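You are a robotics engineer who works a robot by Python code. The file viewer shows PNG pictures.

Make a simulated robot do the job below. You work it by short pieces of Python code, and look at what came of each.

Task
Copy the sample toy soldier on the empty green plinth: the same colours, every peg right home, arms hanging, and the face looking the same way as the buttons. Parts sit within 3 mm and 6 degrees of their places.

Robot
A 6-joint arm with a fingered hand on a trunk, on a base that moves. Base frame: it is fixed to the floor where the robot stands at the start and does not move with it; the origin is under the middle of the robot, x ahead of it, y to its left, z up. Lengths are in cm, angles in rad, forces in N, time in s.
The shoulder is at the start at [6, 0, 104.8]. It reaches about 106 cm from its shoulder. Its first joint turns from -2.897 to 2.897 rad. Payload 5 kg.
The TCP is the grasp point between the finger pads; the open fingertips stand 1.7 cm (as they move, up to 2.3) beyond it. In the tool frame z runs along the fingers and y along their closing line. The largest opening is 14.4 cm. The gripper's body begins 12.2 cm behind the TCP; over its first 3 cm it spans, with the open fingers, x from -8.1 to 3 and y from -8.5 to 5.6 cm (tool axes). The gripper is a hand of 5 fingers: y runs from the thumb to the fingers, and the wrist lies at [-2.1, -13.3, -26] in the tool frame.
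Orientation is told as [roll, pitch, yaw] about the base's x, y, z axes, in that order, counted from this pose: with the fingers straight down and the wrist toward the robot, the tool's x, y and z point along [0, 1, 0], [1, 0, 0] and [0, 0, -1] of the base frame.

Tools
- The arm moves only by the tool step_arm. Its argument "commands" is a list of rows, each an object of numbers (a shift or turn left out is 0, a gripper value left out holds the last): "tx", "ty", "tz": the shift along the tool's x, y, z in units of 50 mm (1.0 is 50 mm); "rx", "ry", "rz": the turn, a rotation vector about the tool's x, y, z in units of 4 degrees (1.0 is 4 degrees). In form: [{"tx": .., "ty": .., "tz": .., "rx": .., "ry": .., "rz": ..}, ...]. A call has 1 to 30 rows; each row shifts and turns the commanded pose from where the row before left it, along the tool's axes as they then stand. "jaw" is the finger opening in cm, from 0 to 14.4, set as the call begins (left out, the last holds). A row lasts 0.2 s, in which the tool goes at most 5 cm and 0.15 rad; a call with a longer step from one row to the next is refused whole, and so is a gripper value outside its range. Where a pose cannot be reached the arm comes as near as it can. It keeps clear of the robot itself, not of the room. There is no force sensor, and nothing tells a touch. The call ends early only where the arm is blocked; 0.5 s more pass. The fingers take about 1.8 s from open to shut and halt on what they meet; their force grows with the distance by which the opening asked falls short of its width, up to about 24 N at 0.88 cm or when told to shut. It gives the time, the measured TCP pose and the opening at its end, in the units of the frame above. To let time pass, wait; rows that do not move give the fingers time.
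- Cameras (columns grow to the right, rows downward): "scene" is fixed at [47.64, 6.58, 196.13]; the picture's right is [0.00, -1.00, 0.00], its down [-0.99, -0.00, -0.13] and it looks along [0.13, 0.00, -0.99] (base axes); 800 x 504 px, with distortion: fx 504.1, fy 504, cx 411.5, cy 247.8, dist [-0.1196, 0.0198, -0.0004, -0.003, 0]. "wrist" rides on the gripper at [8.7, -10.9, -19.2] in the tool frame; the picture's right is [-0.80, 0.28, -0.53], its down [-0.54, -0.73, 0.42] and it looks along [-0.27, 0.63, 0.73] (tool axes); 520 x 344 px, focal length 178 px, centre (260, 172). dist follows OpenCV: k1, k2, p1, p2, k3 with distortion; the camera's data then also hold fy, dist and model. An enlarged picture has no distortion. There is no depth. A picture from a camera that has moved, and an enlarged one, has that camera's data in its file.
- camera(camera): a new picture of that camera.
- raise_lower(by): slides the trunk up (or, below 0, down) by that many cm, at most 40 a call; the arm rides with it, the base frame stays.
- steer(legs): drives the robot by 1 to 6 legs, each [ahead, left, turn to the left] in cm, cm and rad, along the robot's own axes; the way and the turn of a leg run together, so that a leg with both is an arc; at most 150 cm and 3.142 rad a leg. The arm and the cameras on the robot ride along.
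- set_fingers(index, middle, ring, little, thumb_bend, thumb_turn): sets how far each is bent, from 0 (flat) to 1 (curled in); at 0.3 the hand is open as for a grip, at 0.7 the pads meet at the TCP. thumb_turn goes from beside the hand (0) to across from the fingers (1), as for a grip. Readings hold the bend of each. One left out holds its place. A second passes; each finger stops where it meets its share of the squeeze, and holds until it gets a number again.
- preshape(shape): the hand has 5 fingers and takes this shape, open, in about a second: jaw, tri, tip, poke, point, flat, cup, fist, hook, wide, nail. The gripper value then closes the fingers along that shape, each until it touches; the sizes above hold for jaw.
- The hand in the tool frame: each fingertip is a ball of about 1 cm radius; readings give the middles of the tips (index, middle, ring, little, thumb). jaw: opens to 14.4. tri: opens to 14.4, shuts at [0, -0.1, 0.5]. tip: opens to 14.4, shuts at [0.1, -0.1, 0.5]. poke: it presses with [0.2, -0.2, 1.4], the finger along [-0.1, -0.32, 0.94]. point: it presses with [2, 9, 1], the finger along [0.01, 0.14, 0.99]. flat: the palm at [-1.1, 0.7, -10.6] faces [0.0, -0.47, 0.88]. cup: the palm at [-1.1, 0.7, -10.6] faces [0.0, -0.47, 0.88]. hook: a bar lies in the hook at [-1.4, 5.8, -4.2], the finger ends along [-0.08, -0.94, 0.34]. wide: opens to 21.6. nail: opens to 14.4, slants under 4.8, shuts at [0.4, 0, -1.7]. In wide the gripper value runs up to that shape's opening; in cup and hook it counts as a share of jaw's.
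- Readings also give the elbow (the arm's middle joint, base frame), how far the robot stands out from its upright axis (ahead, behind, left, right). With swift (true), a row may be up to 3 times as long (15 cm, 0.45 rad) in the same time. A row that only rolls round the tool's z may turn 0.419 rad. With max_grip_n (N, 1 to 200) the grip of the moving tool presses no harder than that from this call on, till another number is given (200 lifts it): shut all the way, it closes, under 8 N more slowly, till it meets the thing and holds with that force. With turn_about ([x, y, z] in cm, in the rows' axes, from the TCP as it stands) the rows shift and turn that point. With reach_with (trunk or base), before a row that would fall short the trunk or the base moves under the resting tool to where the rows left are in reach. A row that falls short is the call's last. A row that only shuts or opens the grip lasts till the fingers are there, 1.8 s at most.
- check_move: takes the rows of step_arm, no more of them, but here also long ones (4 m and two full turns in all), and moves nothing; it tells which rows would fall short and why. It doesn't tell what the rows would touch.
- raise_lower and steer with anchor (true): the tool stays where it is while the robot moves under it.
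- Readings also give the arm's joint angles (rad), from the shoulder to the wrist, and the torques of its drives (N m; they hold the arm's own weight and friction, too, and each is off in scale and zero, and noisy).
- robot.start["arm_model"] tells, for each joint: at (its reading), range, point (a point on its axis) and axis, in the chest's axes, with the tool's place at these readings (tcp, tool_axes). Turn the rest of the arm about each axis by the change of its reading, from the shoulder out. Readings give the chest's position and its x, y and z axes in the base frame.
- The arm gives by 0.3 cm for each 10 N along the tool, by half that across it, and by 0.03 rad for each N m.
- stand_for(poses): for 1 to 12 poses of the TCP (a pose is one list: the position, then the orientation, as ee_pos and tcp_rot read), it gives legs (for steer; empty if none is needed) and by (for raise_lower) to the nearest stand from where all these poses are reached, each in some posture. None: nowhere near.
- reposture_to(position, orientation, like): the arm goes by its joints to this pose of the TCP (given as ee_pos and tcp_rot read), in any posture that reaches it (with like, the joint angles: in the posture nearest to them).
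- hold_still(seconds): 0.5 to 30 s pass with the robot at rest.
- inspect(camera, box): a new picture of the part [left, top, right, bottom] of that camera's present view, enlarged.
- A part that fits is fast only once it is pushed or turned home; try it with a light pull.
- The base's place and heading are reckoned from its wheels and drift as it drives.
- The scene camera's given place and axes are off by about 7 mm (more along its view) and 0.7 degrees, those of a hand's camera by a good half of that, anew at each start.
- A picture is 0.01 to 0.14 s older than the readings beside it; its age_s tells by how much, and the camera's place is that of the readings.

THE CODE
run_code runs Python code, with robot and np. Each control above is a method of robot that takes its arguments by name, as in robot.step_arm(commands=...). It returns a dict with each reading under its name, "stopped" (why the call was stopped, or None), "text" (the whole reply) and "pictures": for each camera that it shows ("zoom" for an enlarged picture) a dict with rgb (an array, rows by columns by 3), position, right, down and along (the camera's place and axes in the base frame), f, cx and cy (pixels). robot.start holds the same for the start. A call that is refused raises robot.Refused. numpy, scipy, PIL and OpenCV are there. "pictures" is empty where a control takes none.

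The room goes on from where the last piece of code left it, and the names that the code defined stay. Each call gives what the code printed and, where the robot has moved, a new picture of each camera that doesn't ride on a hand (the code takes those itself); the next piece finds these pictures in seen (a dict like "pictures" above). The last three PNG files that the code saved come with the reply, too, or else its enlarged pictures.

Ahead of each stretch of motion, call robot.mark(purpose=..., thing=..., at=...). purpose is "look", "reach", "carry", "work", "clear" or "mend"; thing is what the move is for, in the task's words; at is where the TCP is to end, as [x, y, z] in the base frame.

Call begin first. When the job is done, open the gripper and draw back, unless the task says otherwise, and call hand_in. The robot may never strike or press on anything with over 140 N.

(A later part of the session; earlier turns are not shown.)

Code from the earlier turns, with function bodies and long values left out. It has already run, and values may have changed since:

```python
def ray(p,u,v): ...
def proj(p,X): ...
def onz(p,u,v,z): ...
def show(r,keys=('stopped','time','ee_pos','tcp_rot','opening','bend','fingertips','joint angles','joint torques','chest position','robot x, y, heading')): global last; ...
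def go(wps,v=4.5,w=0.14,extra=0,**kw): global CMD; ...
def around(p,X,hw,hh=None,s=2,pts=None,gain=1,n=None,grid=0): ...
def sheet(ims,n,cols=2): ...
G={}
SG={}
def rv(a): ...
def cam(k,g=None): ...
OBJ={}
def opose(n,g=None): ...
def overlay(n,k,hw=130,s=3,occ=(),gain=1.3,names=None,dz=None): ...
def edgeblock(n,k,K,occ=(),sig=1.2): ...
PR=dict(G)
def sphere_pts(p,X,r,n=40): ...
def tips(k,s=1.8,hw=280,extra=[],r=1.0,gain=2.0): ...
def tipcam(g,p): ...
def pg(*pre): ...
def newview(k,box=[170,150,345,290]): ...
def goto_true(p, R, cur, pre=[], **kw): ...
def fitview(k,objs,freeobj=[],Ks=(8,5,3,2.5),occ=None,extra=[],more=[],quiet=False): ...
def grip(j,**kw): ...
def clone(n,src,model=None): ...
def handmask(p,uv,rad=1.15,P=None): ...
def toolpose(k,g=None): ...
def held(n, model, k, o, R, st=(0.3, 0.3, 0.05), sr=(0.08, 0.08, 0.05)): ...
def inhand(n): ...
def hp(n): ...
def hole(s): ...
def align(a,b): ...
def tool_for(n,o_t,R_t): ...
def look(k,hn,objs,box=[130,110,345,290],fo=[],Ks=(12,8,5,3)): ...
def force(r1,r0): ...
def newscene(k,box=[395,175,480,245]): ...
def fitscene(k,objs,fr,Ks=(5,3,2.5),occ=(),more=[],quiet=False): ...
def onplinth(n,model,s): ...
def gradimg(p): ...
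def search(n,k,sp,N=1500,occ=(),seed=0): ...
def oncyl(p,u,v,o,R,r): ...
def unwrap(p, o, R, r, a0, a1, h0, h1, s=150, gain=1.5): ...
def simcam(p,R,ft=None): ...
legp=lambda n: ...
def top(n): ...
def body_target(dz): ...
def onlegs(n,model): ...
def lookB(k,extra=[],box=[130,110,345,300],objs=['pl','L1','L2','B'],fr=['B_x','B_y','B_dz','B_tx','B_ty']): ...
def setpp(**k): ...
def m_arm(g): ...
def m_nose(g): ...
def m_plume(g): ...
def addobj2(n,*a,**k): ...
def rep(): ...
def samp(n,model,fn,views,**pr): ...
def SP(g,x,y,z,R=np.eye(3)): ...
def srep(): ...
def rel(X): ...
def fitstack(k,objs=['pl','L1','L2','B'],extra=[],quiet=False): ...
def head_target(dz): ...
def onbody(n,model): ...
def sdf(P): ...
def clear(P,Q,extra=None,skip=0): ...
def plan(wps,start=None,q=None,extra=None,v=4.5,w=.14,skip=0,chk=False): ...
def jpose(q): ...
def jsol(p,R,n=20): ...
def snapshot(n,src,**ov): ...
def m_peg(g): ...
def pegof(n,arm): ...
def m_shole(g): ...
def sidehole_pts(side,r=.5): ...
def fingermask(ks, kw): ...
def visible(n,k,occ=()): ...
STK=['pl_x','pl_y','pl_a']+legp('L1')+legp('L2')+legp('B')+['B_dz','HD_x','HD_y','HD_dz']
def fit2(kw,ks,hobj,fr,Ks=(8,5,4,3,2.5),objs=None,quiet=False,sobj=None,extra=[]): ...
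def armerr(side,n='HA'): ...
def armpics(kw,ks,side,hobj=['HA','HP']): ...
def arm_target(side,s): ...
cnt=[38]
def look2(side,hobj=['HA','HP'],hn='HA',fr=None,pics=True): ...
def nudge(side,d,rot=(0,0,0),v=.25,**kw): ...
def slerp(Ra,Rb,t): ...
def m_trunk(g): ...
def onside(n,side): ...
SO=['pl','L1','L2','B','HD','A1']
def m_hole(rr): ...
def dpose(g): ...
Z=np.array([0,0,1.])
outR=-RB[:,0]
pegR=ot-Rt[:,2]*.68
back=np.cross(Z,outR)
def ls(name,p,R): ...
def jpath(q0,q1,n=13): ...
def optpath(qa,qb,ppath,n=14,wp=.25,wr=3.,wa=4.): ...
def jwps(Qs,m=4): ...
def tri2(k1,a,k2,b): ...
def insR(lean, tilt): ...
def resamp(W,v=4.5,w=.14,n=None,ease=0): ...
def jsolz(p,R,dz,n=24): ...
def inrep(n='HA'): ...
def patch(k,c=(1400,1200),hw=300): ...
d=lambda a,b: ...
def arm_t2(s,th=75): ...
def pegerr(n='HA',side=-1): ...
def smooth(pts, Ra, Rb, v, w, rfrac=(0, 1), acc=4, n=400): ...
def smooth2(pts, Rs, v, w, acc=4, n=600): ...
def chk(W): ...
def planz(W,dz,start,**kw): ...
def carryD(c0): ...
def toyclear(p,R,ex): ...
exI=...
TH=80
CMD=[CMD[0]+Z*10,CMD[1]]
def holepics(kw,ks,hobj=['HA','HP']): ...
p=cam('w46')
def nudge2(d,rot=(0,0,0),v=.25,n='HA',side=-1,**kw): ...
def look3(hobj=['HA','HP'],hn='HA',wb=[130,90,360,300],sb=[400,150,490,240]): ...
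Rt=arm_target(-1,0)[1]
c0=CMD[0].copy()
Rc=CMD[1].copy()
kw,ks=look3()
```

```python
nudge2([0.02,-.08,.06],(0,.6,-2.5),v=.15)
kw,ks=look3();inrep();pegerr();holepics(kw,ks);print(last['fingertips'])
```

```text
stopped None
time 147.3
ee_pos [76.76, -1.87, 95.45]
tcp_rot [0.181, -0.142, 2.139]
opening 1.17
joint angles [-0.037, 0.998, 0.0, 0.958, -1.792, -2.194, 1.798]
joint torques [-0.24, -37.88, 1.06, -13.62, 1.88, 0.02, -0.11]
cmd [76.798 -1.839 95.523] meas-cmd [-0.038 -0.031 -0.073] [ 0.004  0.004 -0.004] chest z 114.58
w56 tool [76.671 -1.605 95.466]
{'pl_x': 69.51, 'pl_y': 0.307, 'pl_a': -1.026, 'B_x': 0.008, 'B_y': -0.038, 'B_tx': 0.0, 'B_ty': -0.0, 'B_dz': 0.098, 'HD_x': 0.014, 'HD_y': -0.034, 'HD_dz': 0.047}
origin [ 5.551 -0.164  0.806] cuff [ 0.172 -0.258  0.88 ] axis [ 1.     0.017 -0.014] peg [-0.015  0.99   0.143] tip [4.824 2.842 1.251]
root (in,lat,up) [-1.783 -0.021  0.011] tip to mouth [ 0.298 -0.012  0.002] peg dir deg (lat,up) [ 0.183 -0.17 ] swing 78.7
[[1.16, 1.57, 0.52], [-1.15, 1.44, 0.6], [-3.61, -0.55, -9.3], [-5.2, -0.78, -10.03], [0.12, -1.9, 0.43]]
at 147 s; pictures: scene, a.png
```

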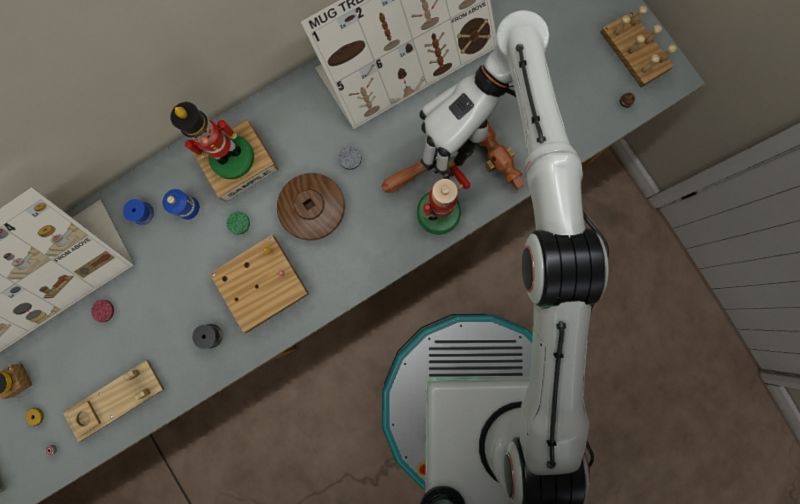

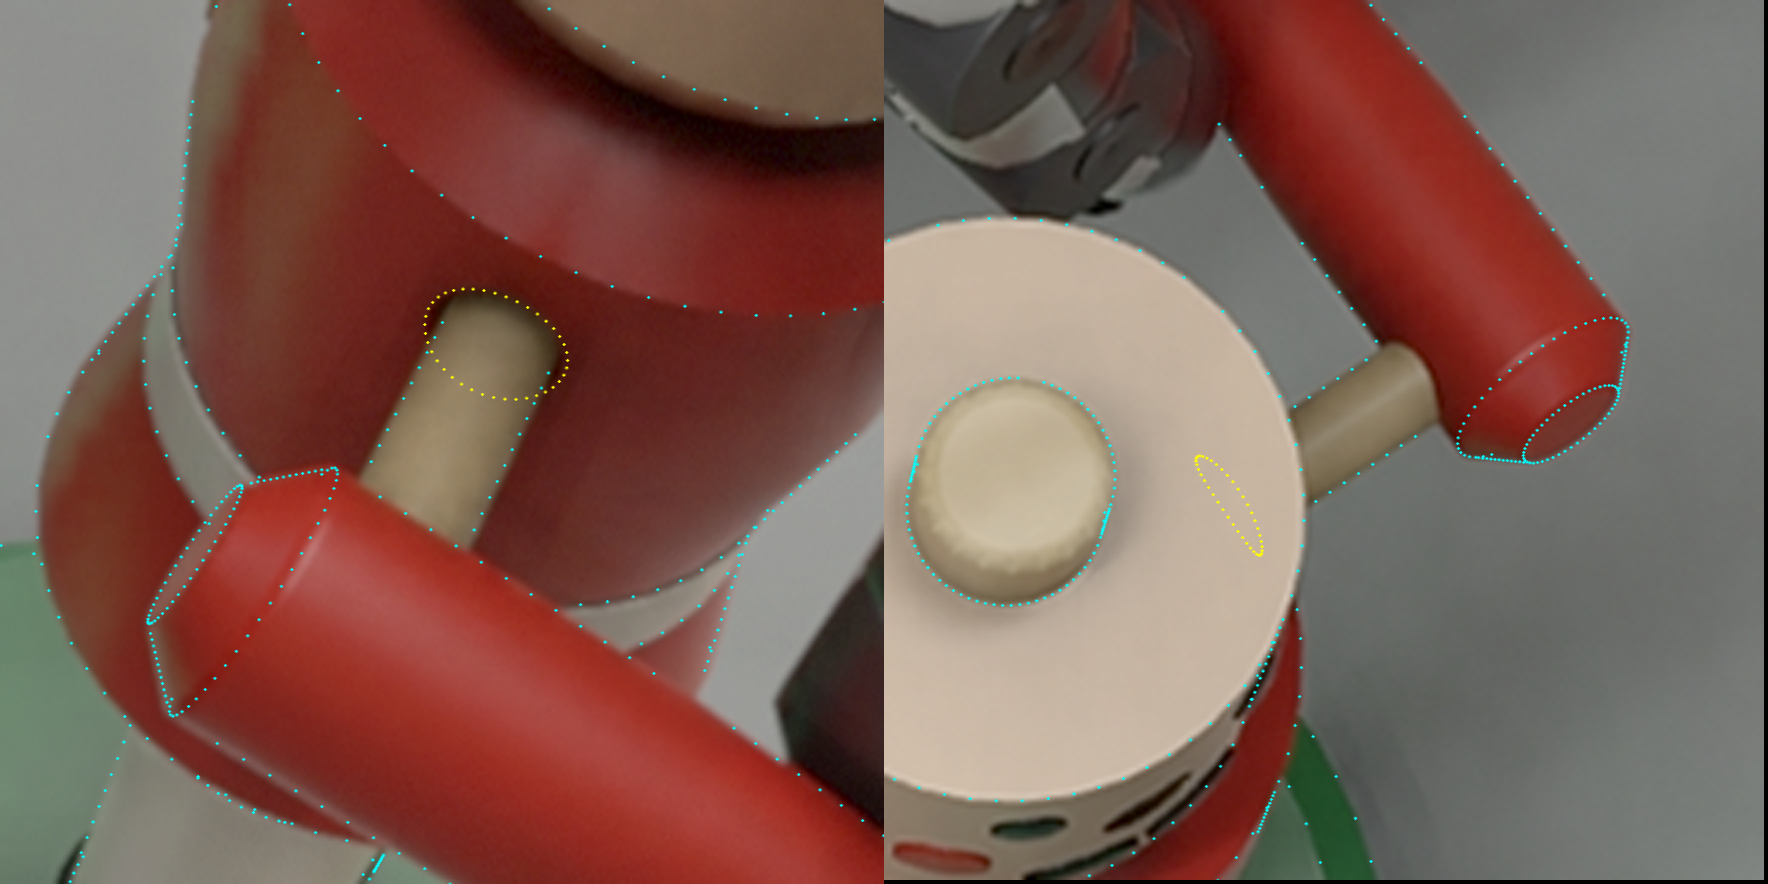

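```python
nudge2([.5,0.0,.04],(0,0,0),v=.17)
kw,ks=look3();inrep();pegerr();holepics(kw,ks);print(last['fingertips'])
```

```text
stopped None
time 148.3
ee_pos [76.43, -1.38, 95.43]
tcp_rot [0.181, -0.141, 2.141]
opening 1.17
joint angles [-0.044, 0.988, 0.0, 0.976, -1.799, -2.18, 1.787]
joint torques [-0.6, -37.42, 1.35, -13.77, 1.7, -0.01, -0.09]
cmd [76.524 -1.421 95.563] meas-cmd [-0.094  0.041 -0.133] [ 0.003  0.003 -0.002] chest z 114.58
w57 tool [76.399 -1.203 95.518]
{'pl_x': 69.511, 'pl_y': 0.306, 'pl_a': -1.026, 'B_x': 0.007, 'B_y': -0.036, 'B_tx': 0.0, 'B_ty': -0.0, 'B_dz': 0.097, 'HD_x': 0.012, 'HD_y': -0.034, 'HD_dz': 0.047}
origin [ 5.552 -0.164  0.825] cuff [ 0.173 -0.263  0.881] axis [ 1.     0.018 -0.01 ] peg [-0.017  0.989  0.146] tip [4.822 2.84  1.279]
root (in,lat,up) [-1.296 -0.006  0.042] tip to mouth [0.785 0.001 0.02 ] peg dir deg (lat,up) [ 0.129 -0.413] swing 79.0
[[1.16, 1.57, 0.52], [-1.15, 1.44, 0.6], [-3.61, -0.55, -9.3], [-5.2, -0.78, -10.03], [0.04, -1.81, 0.43]]
at 148 s; pictures: scene, a.png
```

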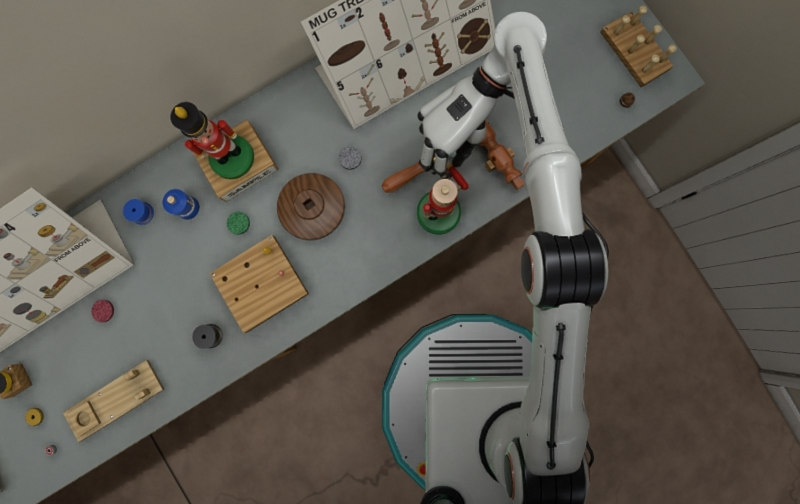

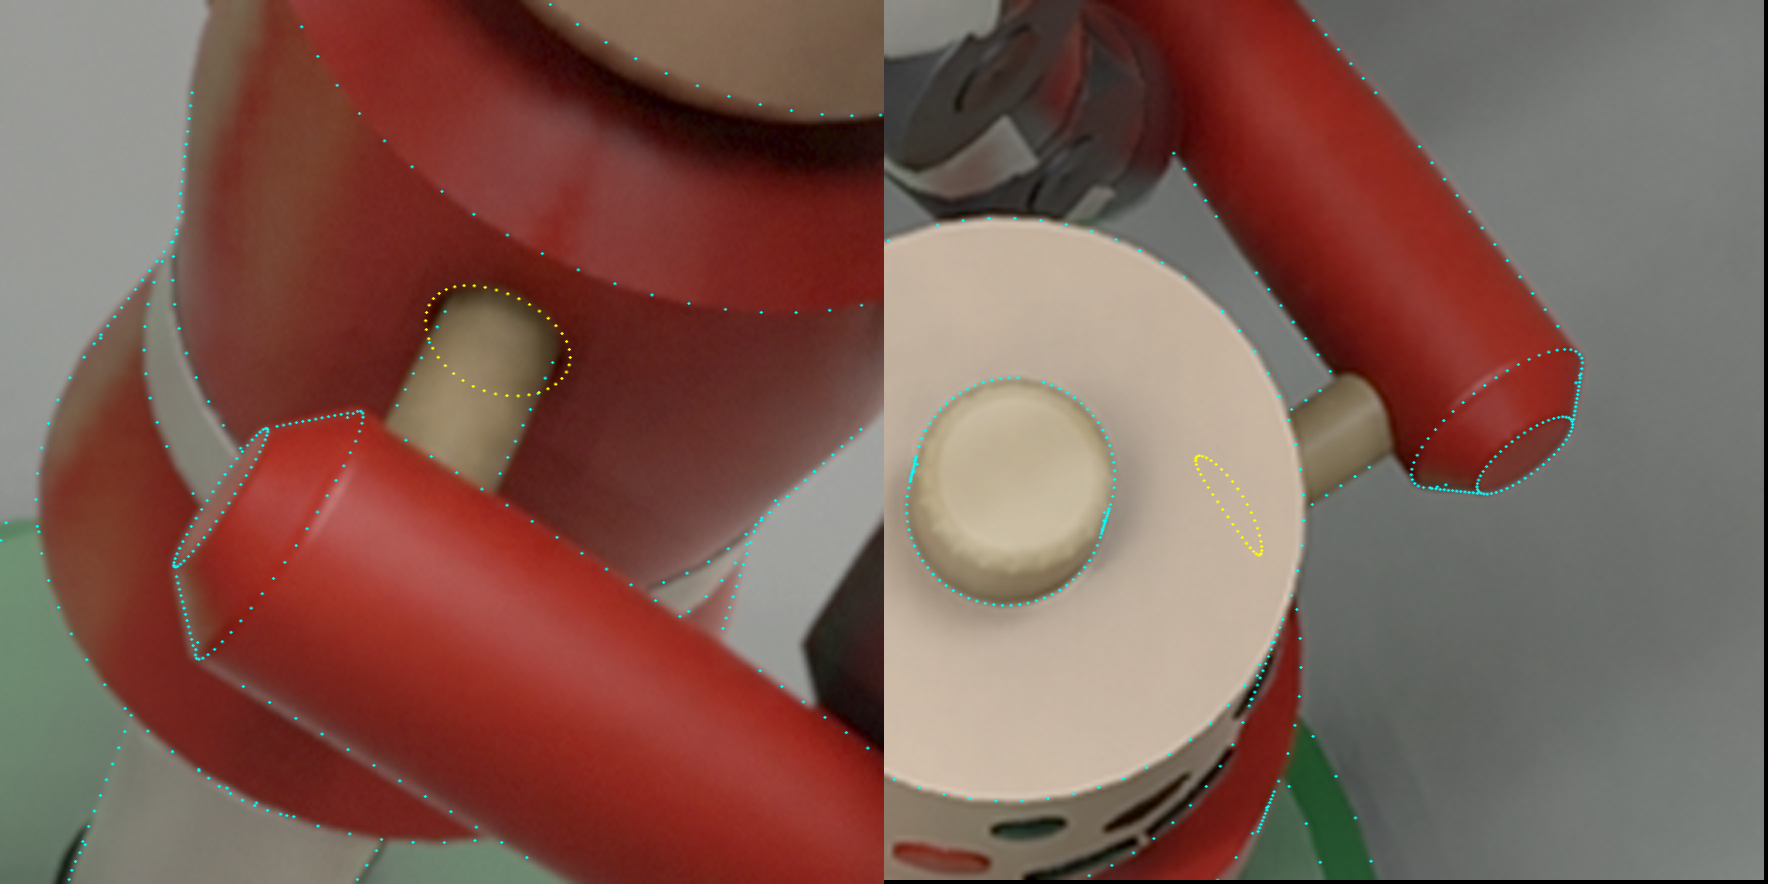

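```python
nudge2([1.0,0.0,-.01],(0,0,0),v=.22)
kw,ks=look3();inrep();pegerr();holepics(kw,ks);print(last['fingertips'],toyclear(*toolpose(kw),exI).min())
```

```text
stopped None
time 150.0
ee_pos [75.92, -0.59, 95.57]
tcp_rot [0.181, -0.141, 2.141]
opening 0.02
joint angles [-0.056, 0.969, 0.0, 1.009, -1.812, -2.152, 1.773]
joint torques [-0.38, -36.67, 1.26, -13.75, 1.9, -0.29, 0.02]
cmd [75.976 -0.584 95.553] meas-cmd [-0.056 -0.006  0.017] [ 0.003  0.003 -0.002] chest z 114.58
w58 tool [75.863 -0.382 95.579]
{'pl_x': 69.512, 'pl_y': 0.307, 'pl_a': -1.026, 'B_x': 0.004, 'B_y': -0.037, 'B_tx': 0.0, 'B_ty': 0.0, 'B_dz': 0.1, 'HD_x': 0.012, 'HD_y': -0.035, 'HD_dz': 0.05}
origin [ 5.465 -0.071  0.885] cuff [ 0.094 -0.179  1.168] axis [ 0.998  0.02  -0.053] peg [-0.012  0.989  0.146] tip [4.75  2.932 1.366]
root (in,lat,up) [-0.209 -0.08   0.013] tip to mouth [ 1.872 -0.059 -0.005] peg dir deg (lat,up) [ 0.387 -0.332] swing 76.6
[[1.14, 0.98, 0.58], [-1.2, 0.82, 0.57], [-3.66, -1.18, -7.97], [-5.17, -1.19, -8.92], [0.03, -1.08, 0.35]] 0.4872101536922372
at 150 s; pictures: scene, a.png
```

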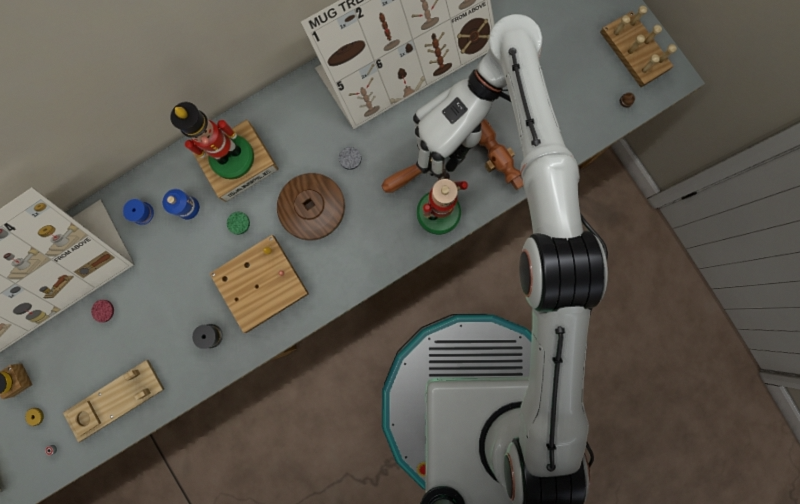

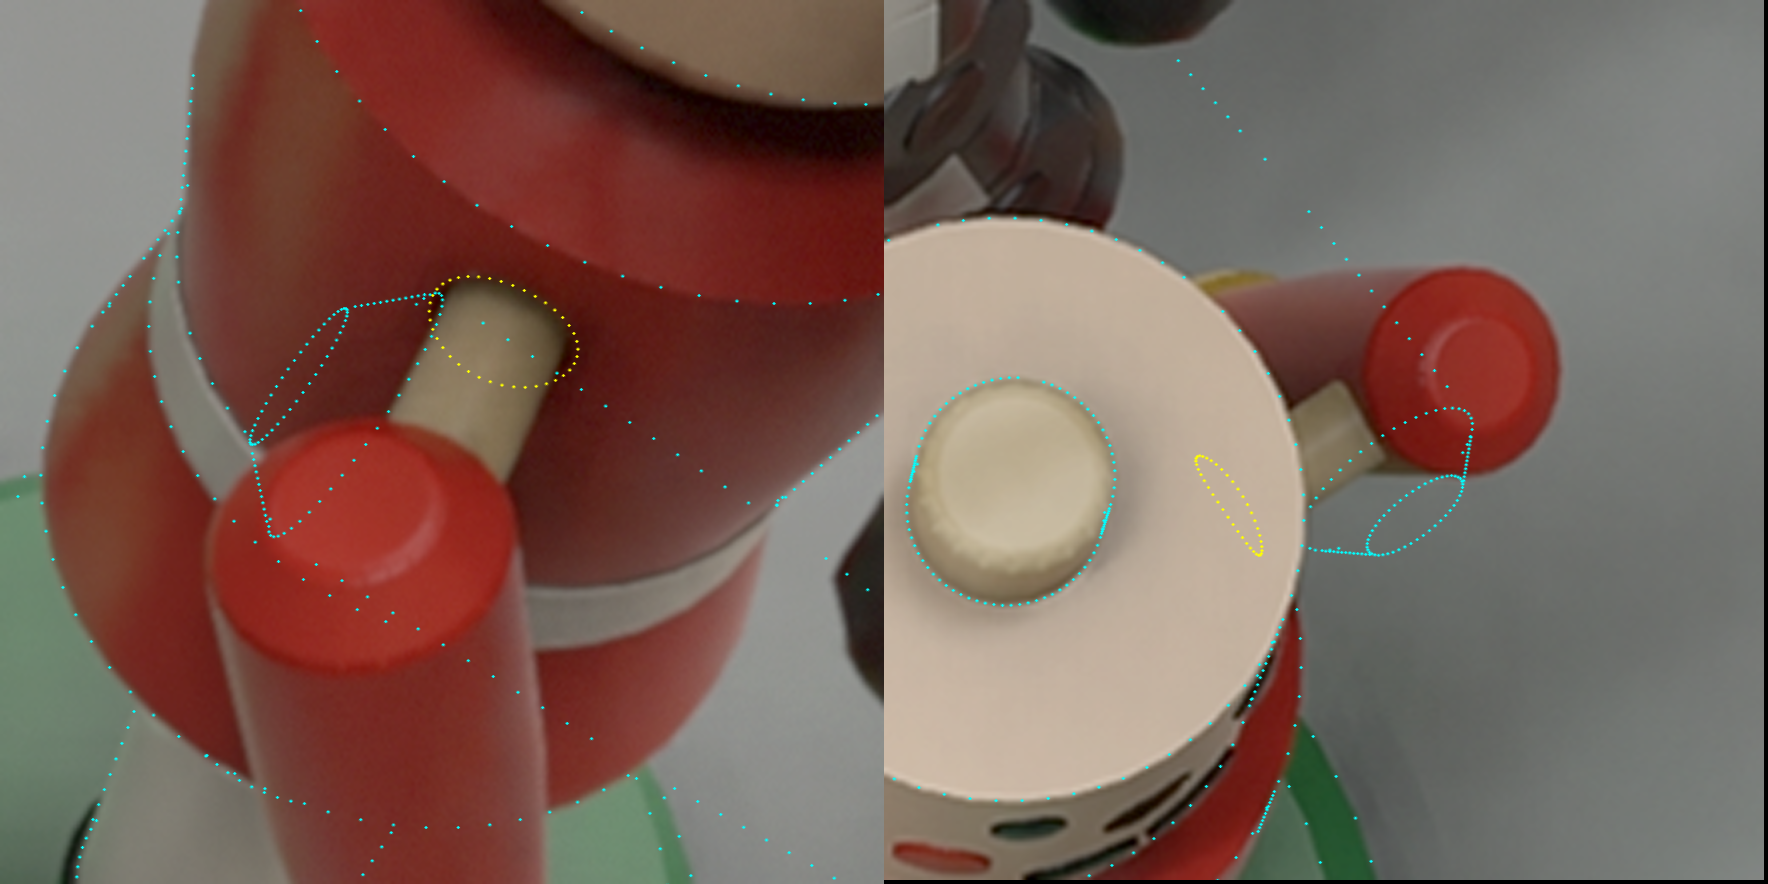

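```python
onside('A2',-1);pegof('A2P','A2')
G['A2_t0']=PR['A2_t0']=-1.3;SG['A2_t0']=.5;SG['A2_r0']=.2;SG['A2_r2']=.03;SG['A2_t1']=.15;SG['A2_t2']=.1;SG['A2_r1']=.05
newview('w59',[60,90,360,344]);kw,ks='w59','sv58';cnt[0]=60
for j in range(3):G[f'w59_t{j}']=G[f'w58_t{j}']
fitview(kw,SO,Ks=(10,6,4,3),occ=SO+['A2'],quiet=True)
search('A2',kw,{'A2_t0':.4,'A2_t1':.2,'A2_r0':.25,'A2_r1':.06},N=1500,occ=['A2'])
sd=fit2(kw,ks,['A2','A2P'],hp('A2')+STK,Ks=(8,5,4,3,2.5));pegerr('A2')
al=SO+['A2','A2P']
sheet([overlay('A2',kw,330,1.36,names=al,occ=al,gain=1.4),overlay('A2',ks,150,3,names=al,occ=al,gain=1.4,dz=-1)],'a.png',2)
```

```text
search 1.9896099513941656 [-1.219  0.123 -0.368 -0.014]
[(('pl', 'w59'), 157, 0.18), (('L2', 'w59'), 111, 0.15), (('B', 'w59'), 183, 0.39), (('HD', 'w59'), 226, 0.33), (('A2', 'w59'), 225, 0.83), (('A2P', 'w59'), 13, 0.8), (('pl', 'sv58'), 168, 0.15), (('L1', 'sv58'), 35, 0.05), (('B', 'sv58'), 162, 0.23), (('HD', 'sv58'), 234, 0.14), (('A1', 'sv58'), 222, 0.65), (('A2', 'sv58'), 118, 0.55), (('A2P', 'sv58'), 6, 0.57)]
{'w59_t0': (-0.164, 0.007), 'w59_t1': (-0.047, 0.01), 'w59_t2': (0.069, 0.021), 'w59_r0': (0.001, 0.001), 'w59_r1': (0.0, 0.001), 'w59_r2': (0.0, 0.001), 'A2_t0': (-1.209, 0.005), 'A2_t1': (0.191, 0.01), 'A2_t2': (-0.256, 0.011), 'A2_r0': (-0.381, 0.002), 'A2_r1': (-0.035, 0.002), 'A2_r2': (0.026, 0.006), 'pl_x': (69.512, 0.004), 'pl_y': (0.307, 0.003), 'pl_a': (-1.026, 0.001), 'L1_x': (0.008, 0.011), 'L1_y': (-0.013, 0.01), 'L1_tx': (0.003, 0.01), 'L1_ty': (0.005, 0.004), 'L2_x': (0.028, 0.01), 'L2_y': (-0.017, 0.007), 'L2_tx': (-0.001, 0.003), 'L2_ty': (0.001, 0.003), 'B_x': (0.009, 0.006), 'B_y': (-0.037, 0.005), 'B_tx': (0.0, 0.001), 'B_ty': (-0.0, 0.001), 'B_dz': (0.092, 0.017), 'HD_x': (0.012, 0.006), 'HD_y': (-0.035, 0.006),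 'HD_dz': (0.052, 0.009)}
root (in,lat,up) [-1.183 -0.062 -0.207] tip to mouth [ 0.896  0.035 -0.117] peg dir deg (lat,up) [1.82  1.685] swing 21.8
at 150 s; pictures: a.png
```

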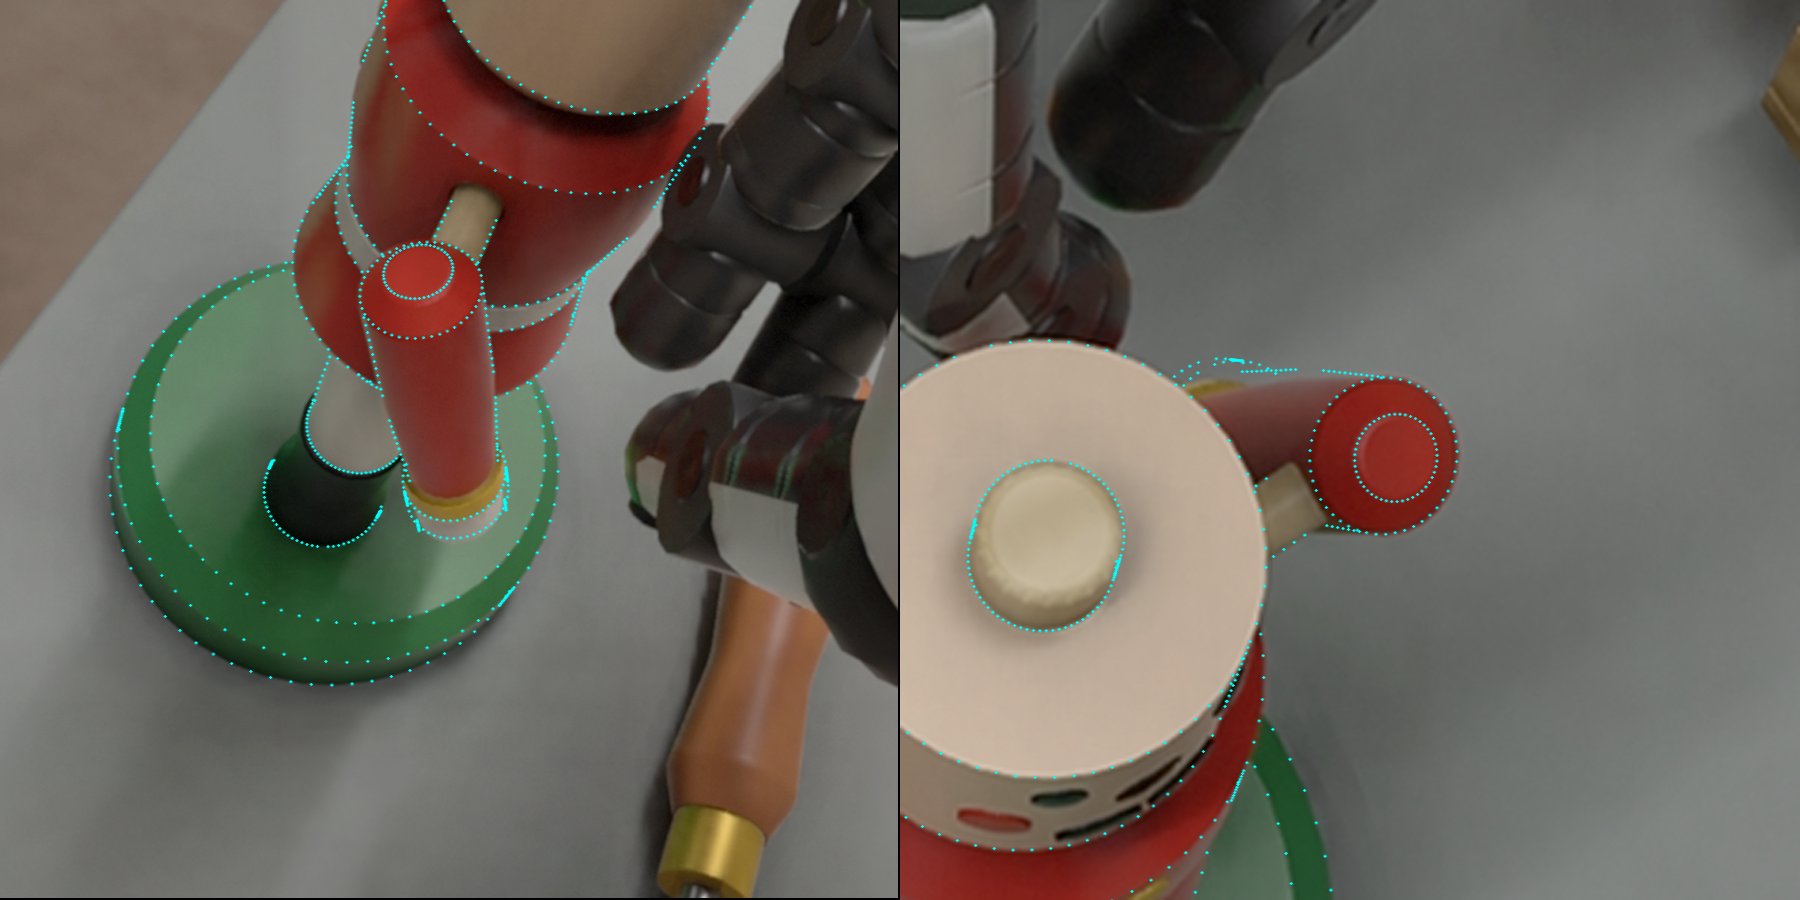

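```python
x,R=toolpose('w46');p=cam('sv46')
def onplane(u,v,xx):
    o,d=ray(p,u,v);t=(xx-(o-x)@R[:,0])/(d@R[:,0]);return R.T@(o+t*d-x)
pts=[(proj(p,np.array([x+R@np.array([1.35,a,b]) for a in np.arange(-2,4.1,.5) for b in np.arange(-4,2.1,.5)])),(0,255,255)),(proj(p,np.array([x+R@np.array([1.35,0,0]),x+R@[1.35,1,0],x+R@[1.35,2,0]])),(255,0,0))]
sheet([around(p,x+R@[1.3,1,-.7],100,s=6,pts=pts,gain=1.7)],'a.png',1)
print({a:round(float(G[a]),3) for a in hp('A1')})
for tilt in(20,30,40,50,60,75,90):
    Rr=insR(0,tilt);pp=pegR+outR*(3.2)+back*1.35
    print(tilt,Rr[:,2],[np.round(q,2).tolist() for q in jsol(pp,Rr,30) if q[4]<0])
```

```text
{'A1_t0': 0.004, 'A1_t1': 0.008, 'A1_t2': 0.0, 'A1_r0': -0.022, 'A1_r1': -0.026, 'A1_r2': 0.0}
20 [-0.188  0.286 -0.94 ] [[0.1, 0.94, 1.15, -1.64, -2.19, 1.53]]
30 [-0.274  0.418 -0.866] [[0.13, 1.07, 1.02, -1.36, -2.46, 1.72]]
40 [-0.353  0.537 -0.766] [[0.16, 1.2, 0.88, -0.94, -2.82, 2.06]]
50 [-0.42   0.64  -0.643] []
60 [-0.475  0.724 -0.5  ] []
75 [-0.53   0.807 -0.259] []
90 [-0.549  0.836 -0.   ] []
at 150 s; pictures: a.png
```

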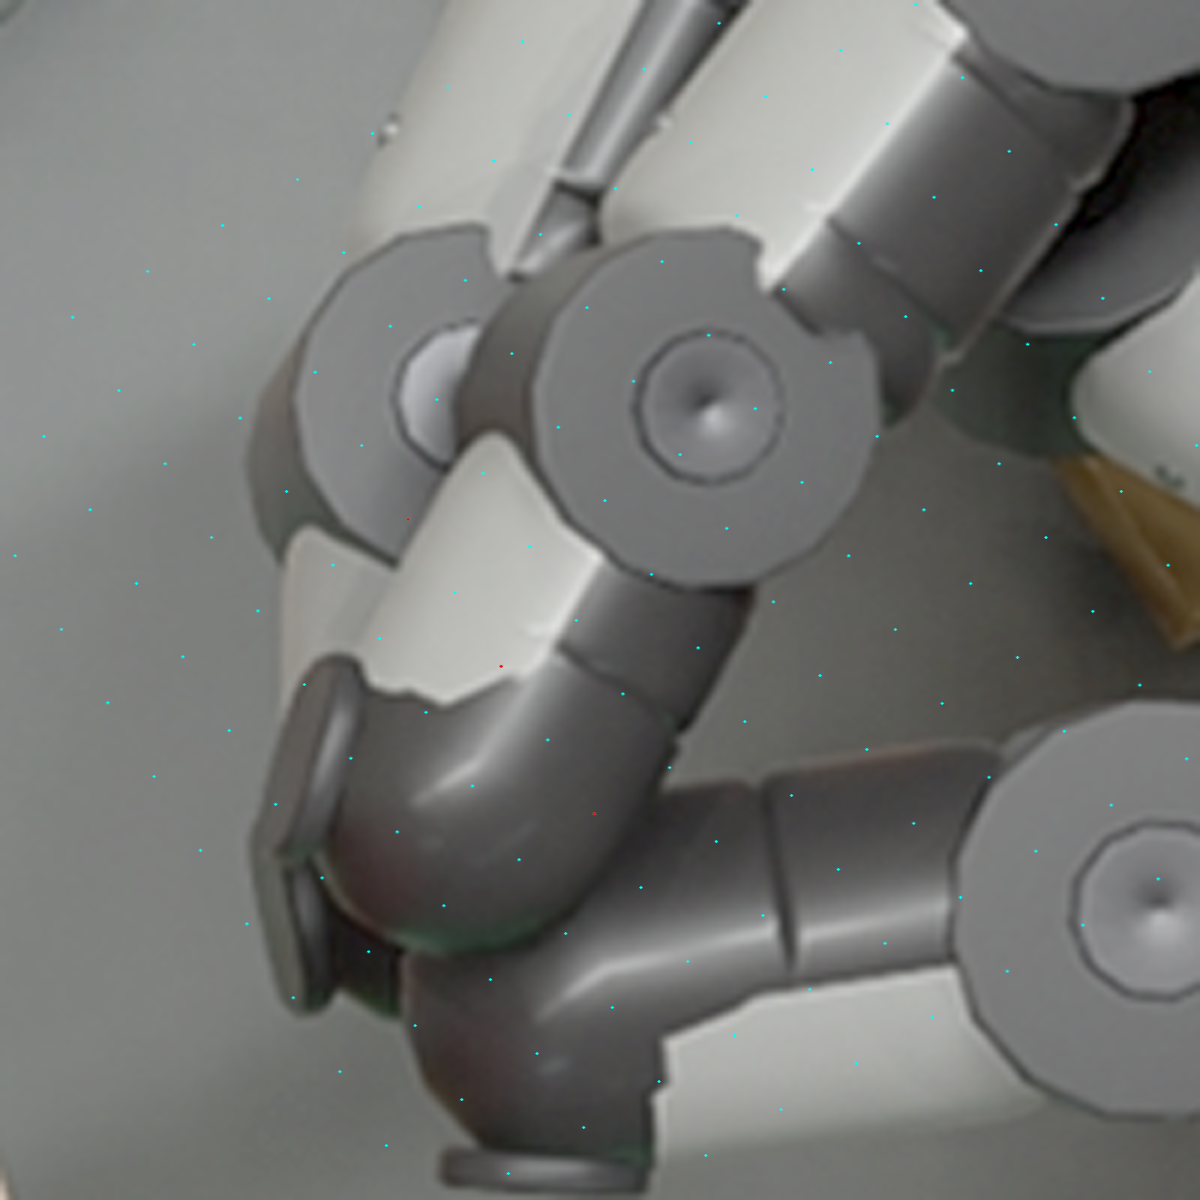

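```python
oB,RB=opose('B');outR=-RB[:,0];back=np.cross(Z,outR);ot,Rt=arm_target(-1,0);pegR=ot-Rt[:,2]*.68
Cn=np.array([1.35,1.94,.96]);RP=insR(0,30)
def nailat(rad,bk,dz,R=RP):return pegR+outR*(rad-3.85)+back*bk+Z*dz-R@Cn
x,R=toolpose('w59');dp=CMD[0]-x;Dm=CMD[1]@R.T
R1=slerp(R,RP,.6)
pts=[x,nailat(5.6,3.3,.4,R1),nailat(7.0,2.0,.2,slerp(R,RP,.9)),nailat(7.0,.3,.05),nailat(6.4,0.03,.03)]
Wp=smooth2(pts,[R,R1,slerp(R,RP,.9),RP,RP],1.3,.09,acc=2)
exC=np.array([[1.35,.83,.6,.92],[-1.1,.67,.6,.92],[.15,-1.2,.4,1.1],[1.35,1.94,.96,.05],[1.4,1.8,-1.6,1.25]])
o2,R2=opose('A2')
def armclear(p,R):
    P=p+exC[:,:3]@R.T-o2;t=np.clip(P@R2[:,2],-6.5,-.3);return (np.linalg.norm(P-t[:,None]*R2[:,2],axis=1)-.9-exC[:,3]).min()
print([(round(float(armclear(*w)),2),round(float(toyclear(*w,exC).min()),2)) for w in Wp])
Wp=[(p+dp,Dm@R_) for p,R_ in Wp];plan(Wp,v=4.9,w=.149,chk=True)
```

```text
[(1.78, 1.06), (1.63, 1.65), (1.64, 2.6), (1.81, 3.41), (1.94, 4.05), (1.8, 4.34), (1.38, 4.33), (0.8, 3.83), (0.41, 3.45)]
rows 9 max err 0.00 max dq 0.13 min|q5| 2.18 end [ 0.149  1.107  0.948 -1.317 -2.523  1.784]
{'toy': (0.2, 0, 3)}
every row is in reach
fingertips at the last pose, as now bent (base frame): [[73.8, -6.0, 95.3], [75.9, -4.9, 95.2], [81.1, -8.4, 101.8], [82.7, -8.1, 102.5], [75.8, -7.0, 94.4]]
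at 150 s; pictures: scene
```

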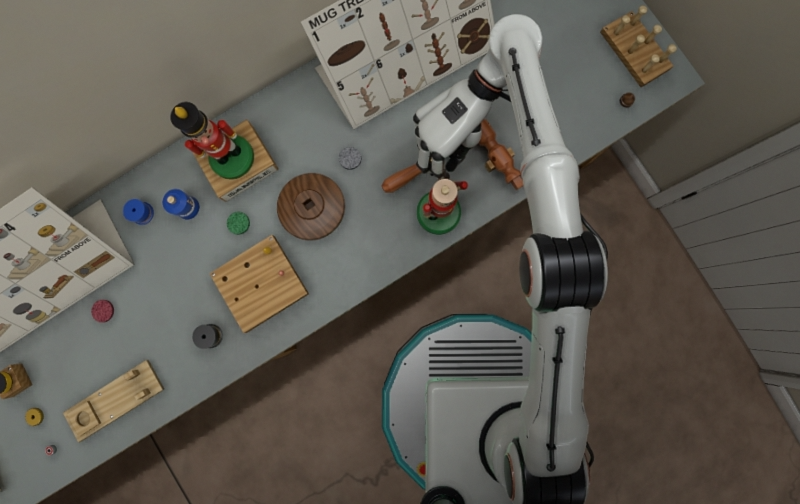

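```python
robot.mark(purpose='mend',thing="the soldier's second arm, pushed home with a fingertip",at=[float(v) for v in nailat(4.73,0,0)])
r=go(Wp,v=4.9,w=.149);print(r['fingertips'])
def look4(fr,hobj=[],wb=[130,70,380,320],sb=[400,150,490,240],kp=None):
    i=cnt[0];cnt[0]+=1;kw,ks=f'w{i}',f'sv{i}';kp=kp or f'w{i-1}'
    newview(kw,wb);newscene(ks,sb)
    for j in range(3):G[f'{kw}_t{j}']=G[f'{kp}_t{j}']
    for a in ['pl_x','pl_y','pl_a']:PR[a]=G[a]
    fitview(kw,SO,Ks=(14,9,6,4),occ=SO+hobj,quiet=True)
    if fr is not None:
        fit2(kw,ks,hobj,fr+STK,Ks=(8,5,4,3),quiet=True);fit2(kw,ks,hobj,fr+STK,Ks=(2.5,),quiet=True)
    print(kw,'tool',toolpose(kw)[0]);print({a:round(float(G[a]),3) for a in STK if not a.startswith('L')})
    return kw,ks
def nailrep(kw):
    x,R=toolpose(kw);d=x+R@Cn-pegR;print('nail radial,back,up',d@outR+3.85,d@back,d[2]);return x+R@Cn
for a in hp('A2'):PR[a]=G[a]
kw,ks=look4(hp('A2'),['A2','A2P']);pegerr('A2');c=nailrep(kw)
def a2pics(kw,ks,c):
    al=SO+['A2','A2P'];ims=[]
    for k,hw,s in((kw,300,1.5),(ks,150,3)):
        pts=[]
        for n in al:
            p,uv,nr,ok=visible(n,k,al);pts.append((uv[ok],(0,255,255)))
        pts.append((sphere_pts(p,c,.08),(255,255,0)));ims.append(around(p,pegR-Z*(2 if k==kw else 0),hw,s=s,pts=pts,gain=1.5))
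    sheet(ims,'a.png',2)
a2pics(kw,ks,c)
```

```text
stopped None
time 152.2
ee_pos [75.46, -6.29, 95.37]
tcp_rot [-0.001, -0.517, 2.15]
opening 0.02
joint angles [0.15, 1.091, 0.0, 0.969, -1.33, -2.51, 1.768]
joint torques [-0.3, -36.83, 1.37, -12.83, 2.24, 0.45, 0.11]
cmd [75.478 -6.343 95.377] meas-cmd [-0.018  0.053 -0.007] [-0.003 -0.001 -0.002] chest z 114.58
[[1.19, 0.57, 0.51], [-1.32, 0.51, 0.52], [-3.58, -0.66, -9.3], [-5.24, -0.78, -10.04], [0.03, -0.85, 0.42]]
w60 tool [75.361 -6.107 95.513]
{'pl_x': 69.509, 'pl_y': 0.306, 'pl_a': -1.028, 'B_x': 0.013, 'B_y': -0.04, 'B_tx': 0.0, 'B_ty': -0.001, 'B_dz': 0.089, 'HD_x': 0.02, 'HD_y': -0.031, 'HD_dz': 0.055}
root (in,lat,up) [-1.153 -0.077 -0.16 ] tip to mouth [0.917 0.048 0.072] peg dir deg (lat,up) [2.346 4.363] swing 18.1
nail radial,back,up 6.372871649023702 0.0458998605799228 0.1381253540432823
at 152 s; pictures: scene, a.png
```

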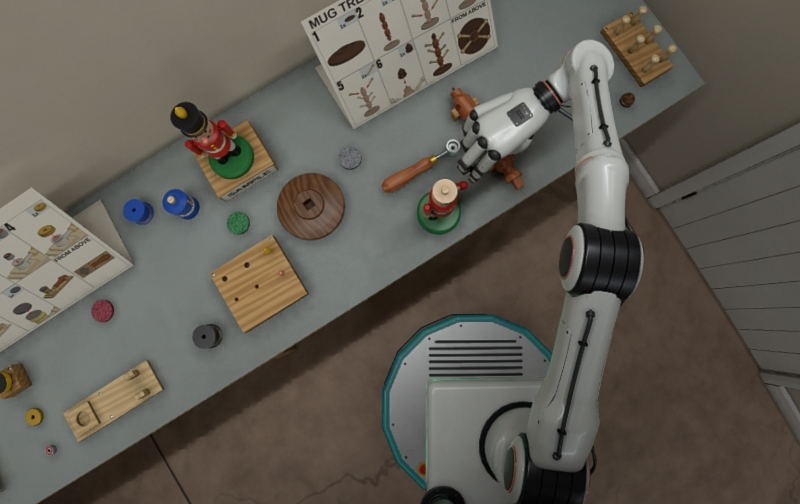

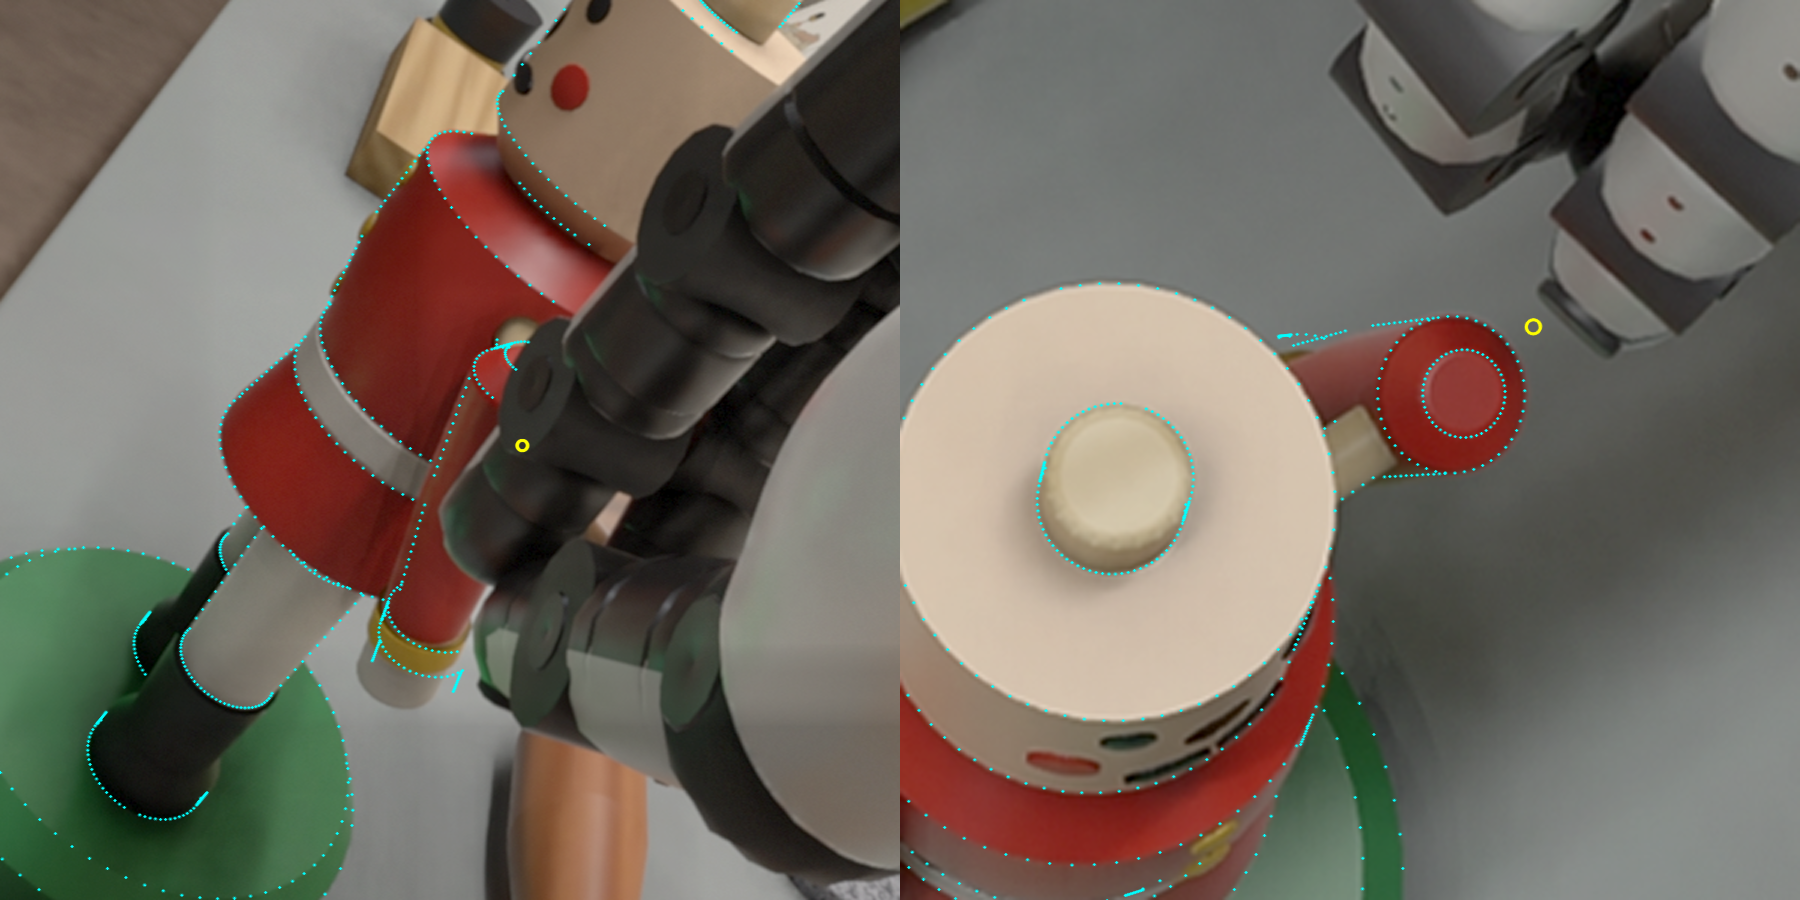

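```python
p=cam(ks);u0,v0=proj(p,pegR)[0]
X=onz(p,int(u0-150)+(1572-900)/3,int(v0-150)+325/3,pegR[2]-.07);d=X-pegR;print('nail seen',d@outR+3.85,d@back)
x,R=toolpose(kw);Cn=R.T@(X-x);print(Cn)
c0=CMD[0].copy();Rc=CMD[1].copy();cor=back*(.05-d@back)+Z*.1
rad0=d@outR+3.85
r=go([(c0+cor-outR*.5,Rc),(c0+cor-outR*(rad0-5.25),Rc)],v=.25);print(r['fingertips'])
kw,ks=look4(None,['A2','A2P']);c=nailrep(kw)
SG['A2_t1']=.15;SG['A2_t2']=.05
for a in hp('A2'):G[a]=PR[a]=0.
G['A2_t0']=PR['A2_t0']=-.5
a2pics(kw,ks,c)
```

```text
nail seen 6.809405527149359 -0.17072683925316784
[1.567 1.458 0.924]
stopped None
time 154.1
ee_pos [74.73, -4.89, 95.43]
tcp_rot [0.002, -0.52, 2.15]
opening 0.02
joint angles [0.133, 1.061, 0.0, 1.025, -1.367, -2.454, 1.717]
joint torques [-0.39, -36.74, 0.94, -12.64, 2.15, 0.49, -0.01]
cmd [74.808 -4.917 95.478] meas-cmd [-0.078  0.027 -0.048] [-0.002  0.003 -0.   ] chest z 114.58
[[1.13, 0.56, 0.64], [-1.32, 0.51, 0.52], [-3.58, -0.66, -9.3], [-5.24, -0.78, -10.04], [0.03, -0.85, 0.42]]
w61 tool [74.875 -4.762 95.268]
{'pl_x': 69.509, 'pl_y': 0.306, 'pl_a': -1.028, 'B_x': 0.013, 'B_y': -0.04, 'B_tx': 0.0, 'B_ty': -0.001, 'B_dz': 0.089, 'HD_x': 0.02, 'HD_y': -0.031, 'HD_dz': 0.055}
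nail radial,back,up 5.4192895327306445 0.155456908667993 -0.27500346652894336
at 154 s; pictures: scene, a.png
```

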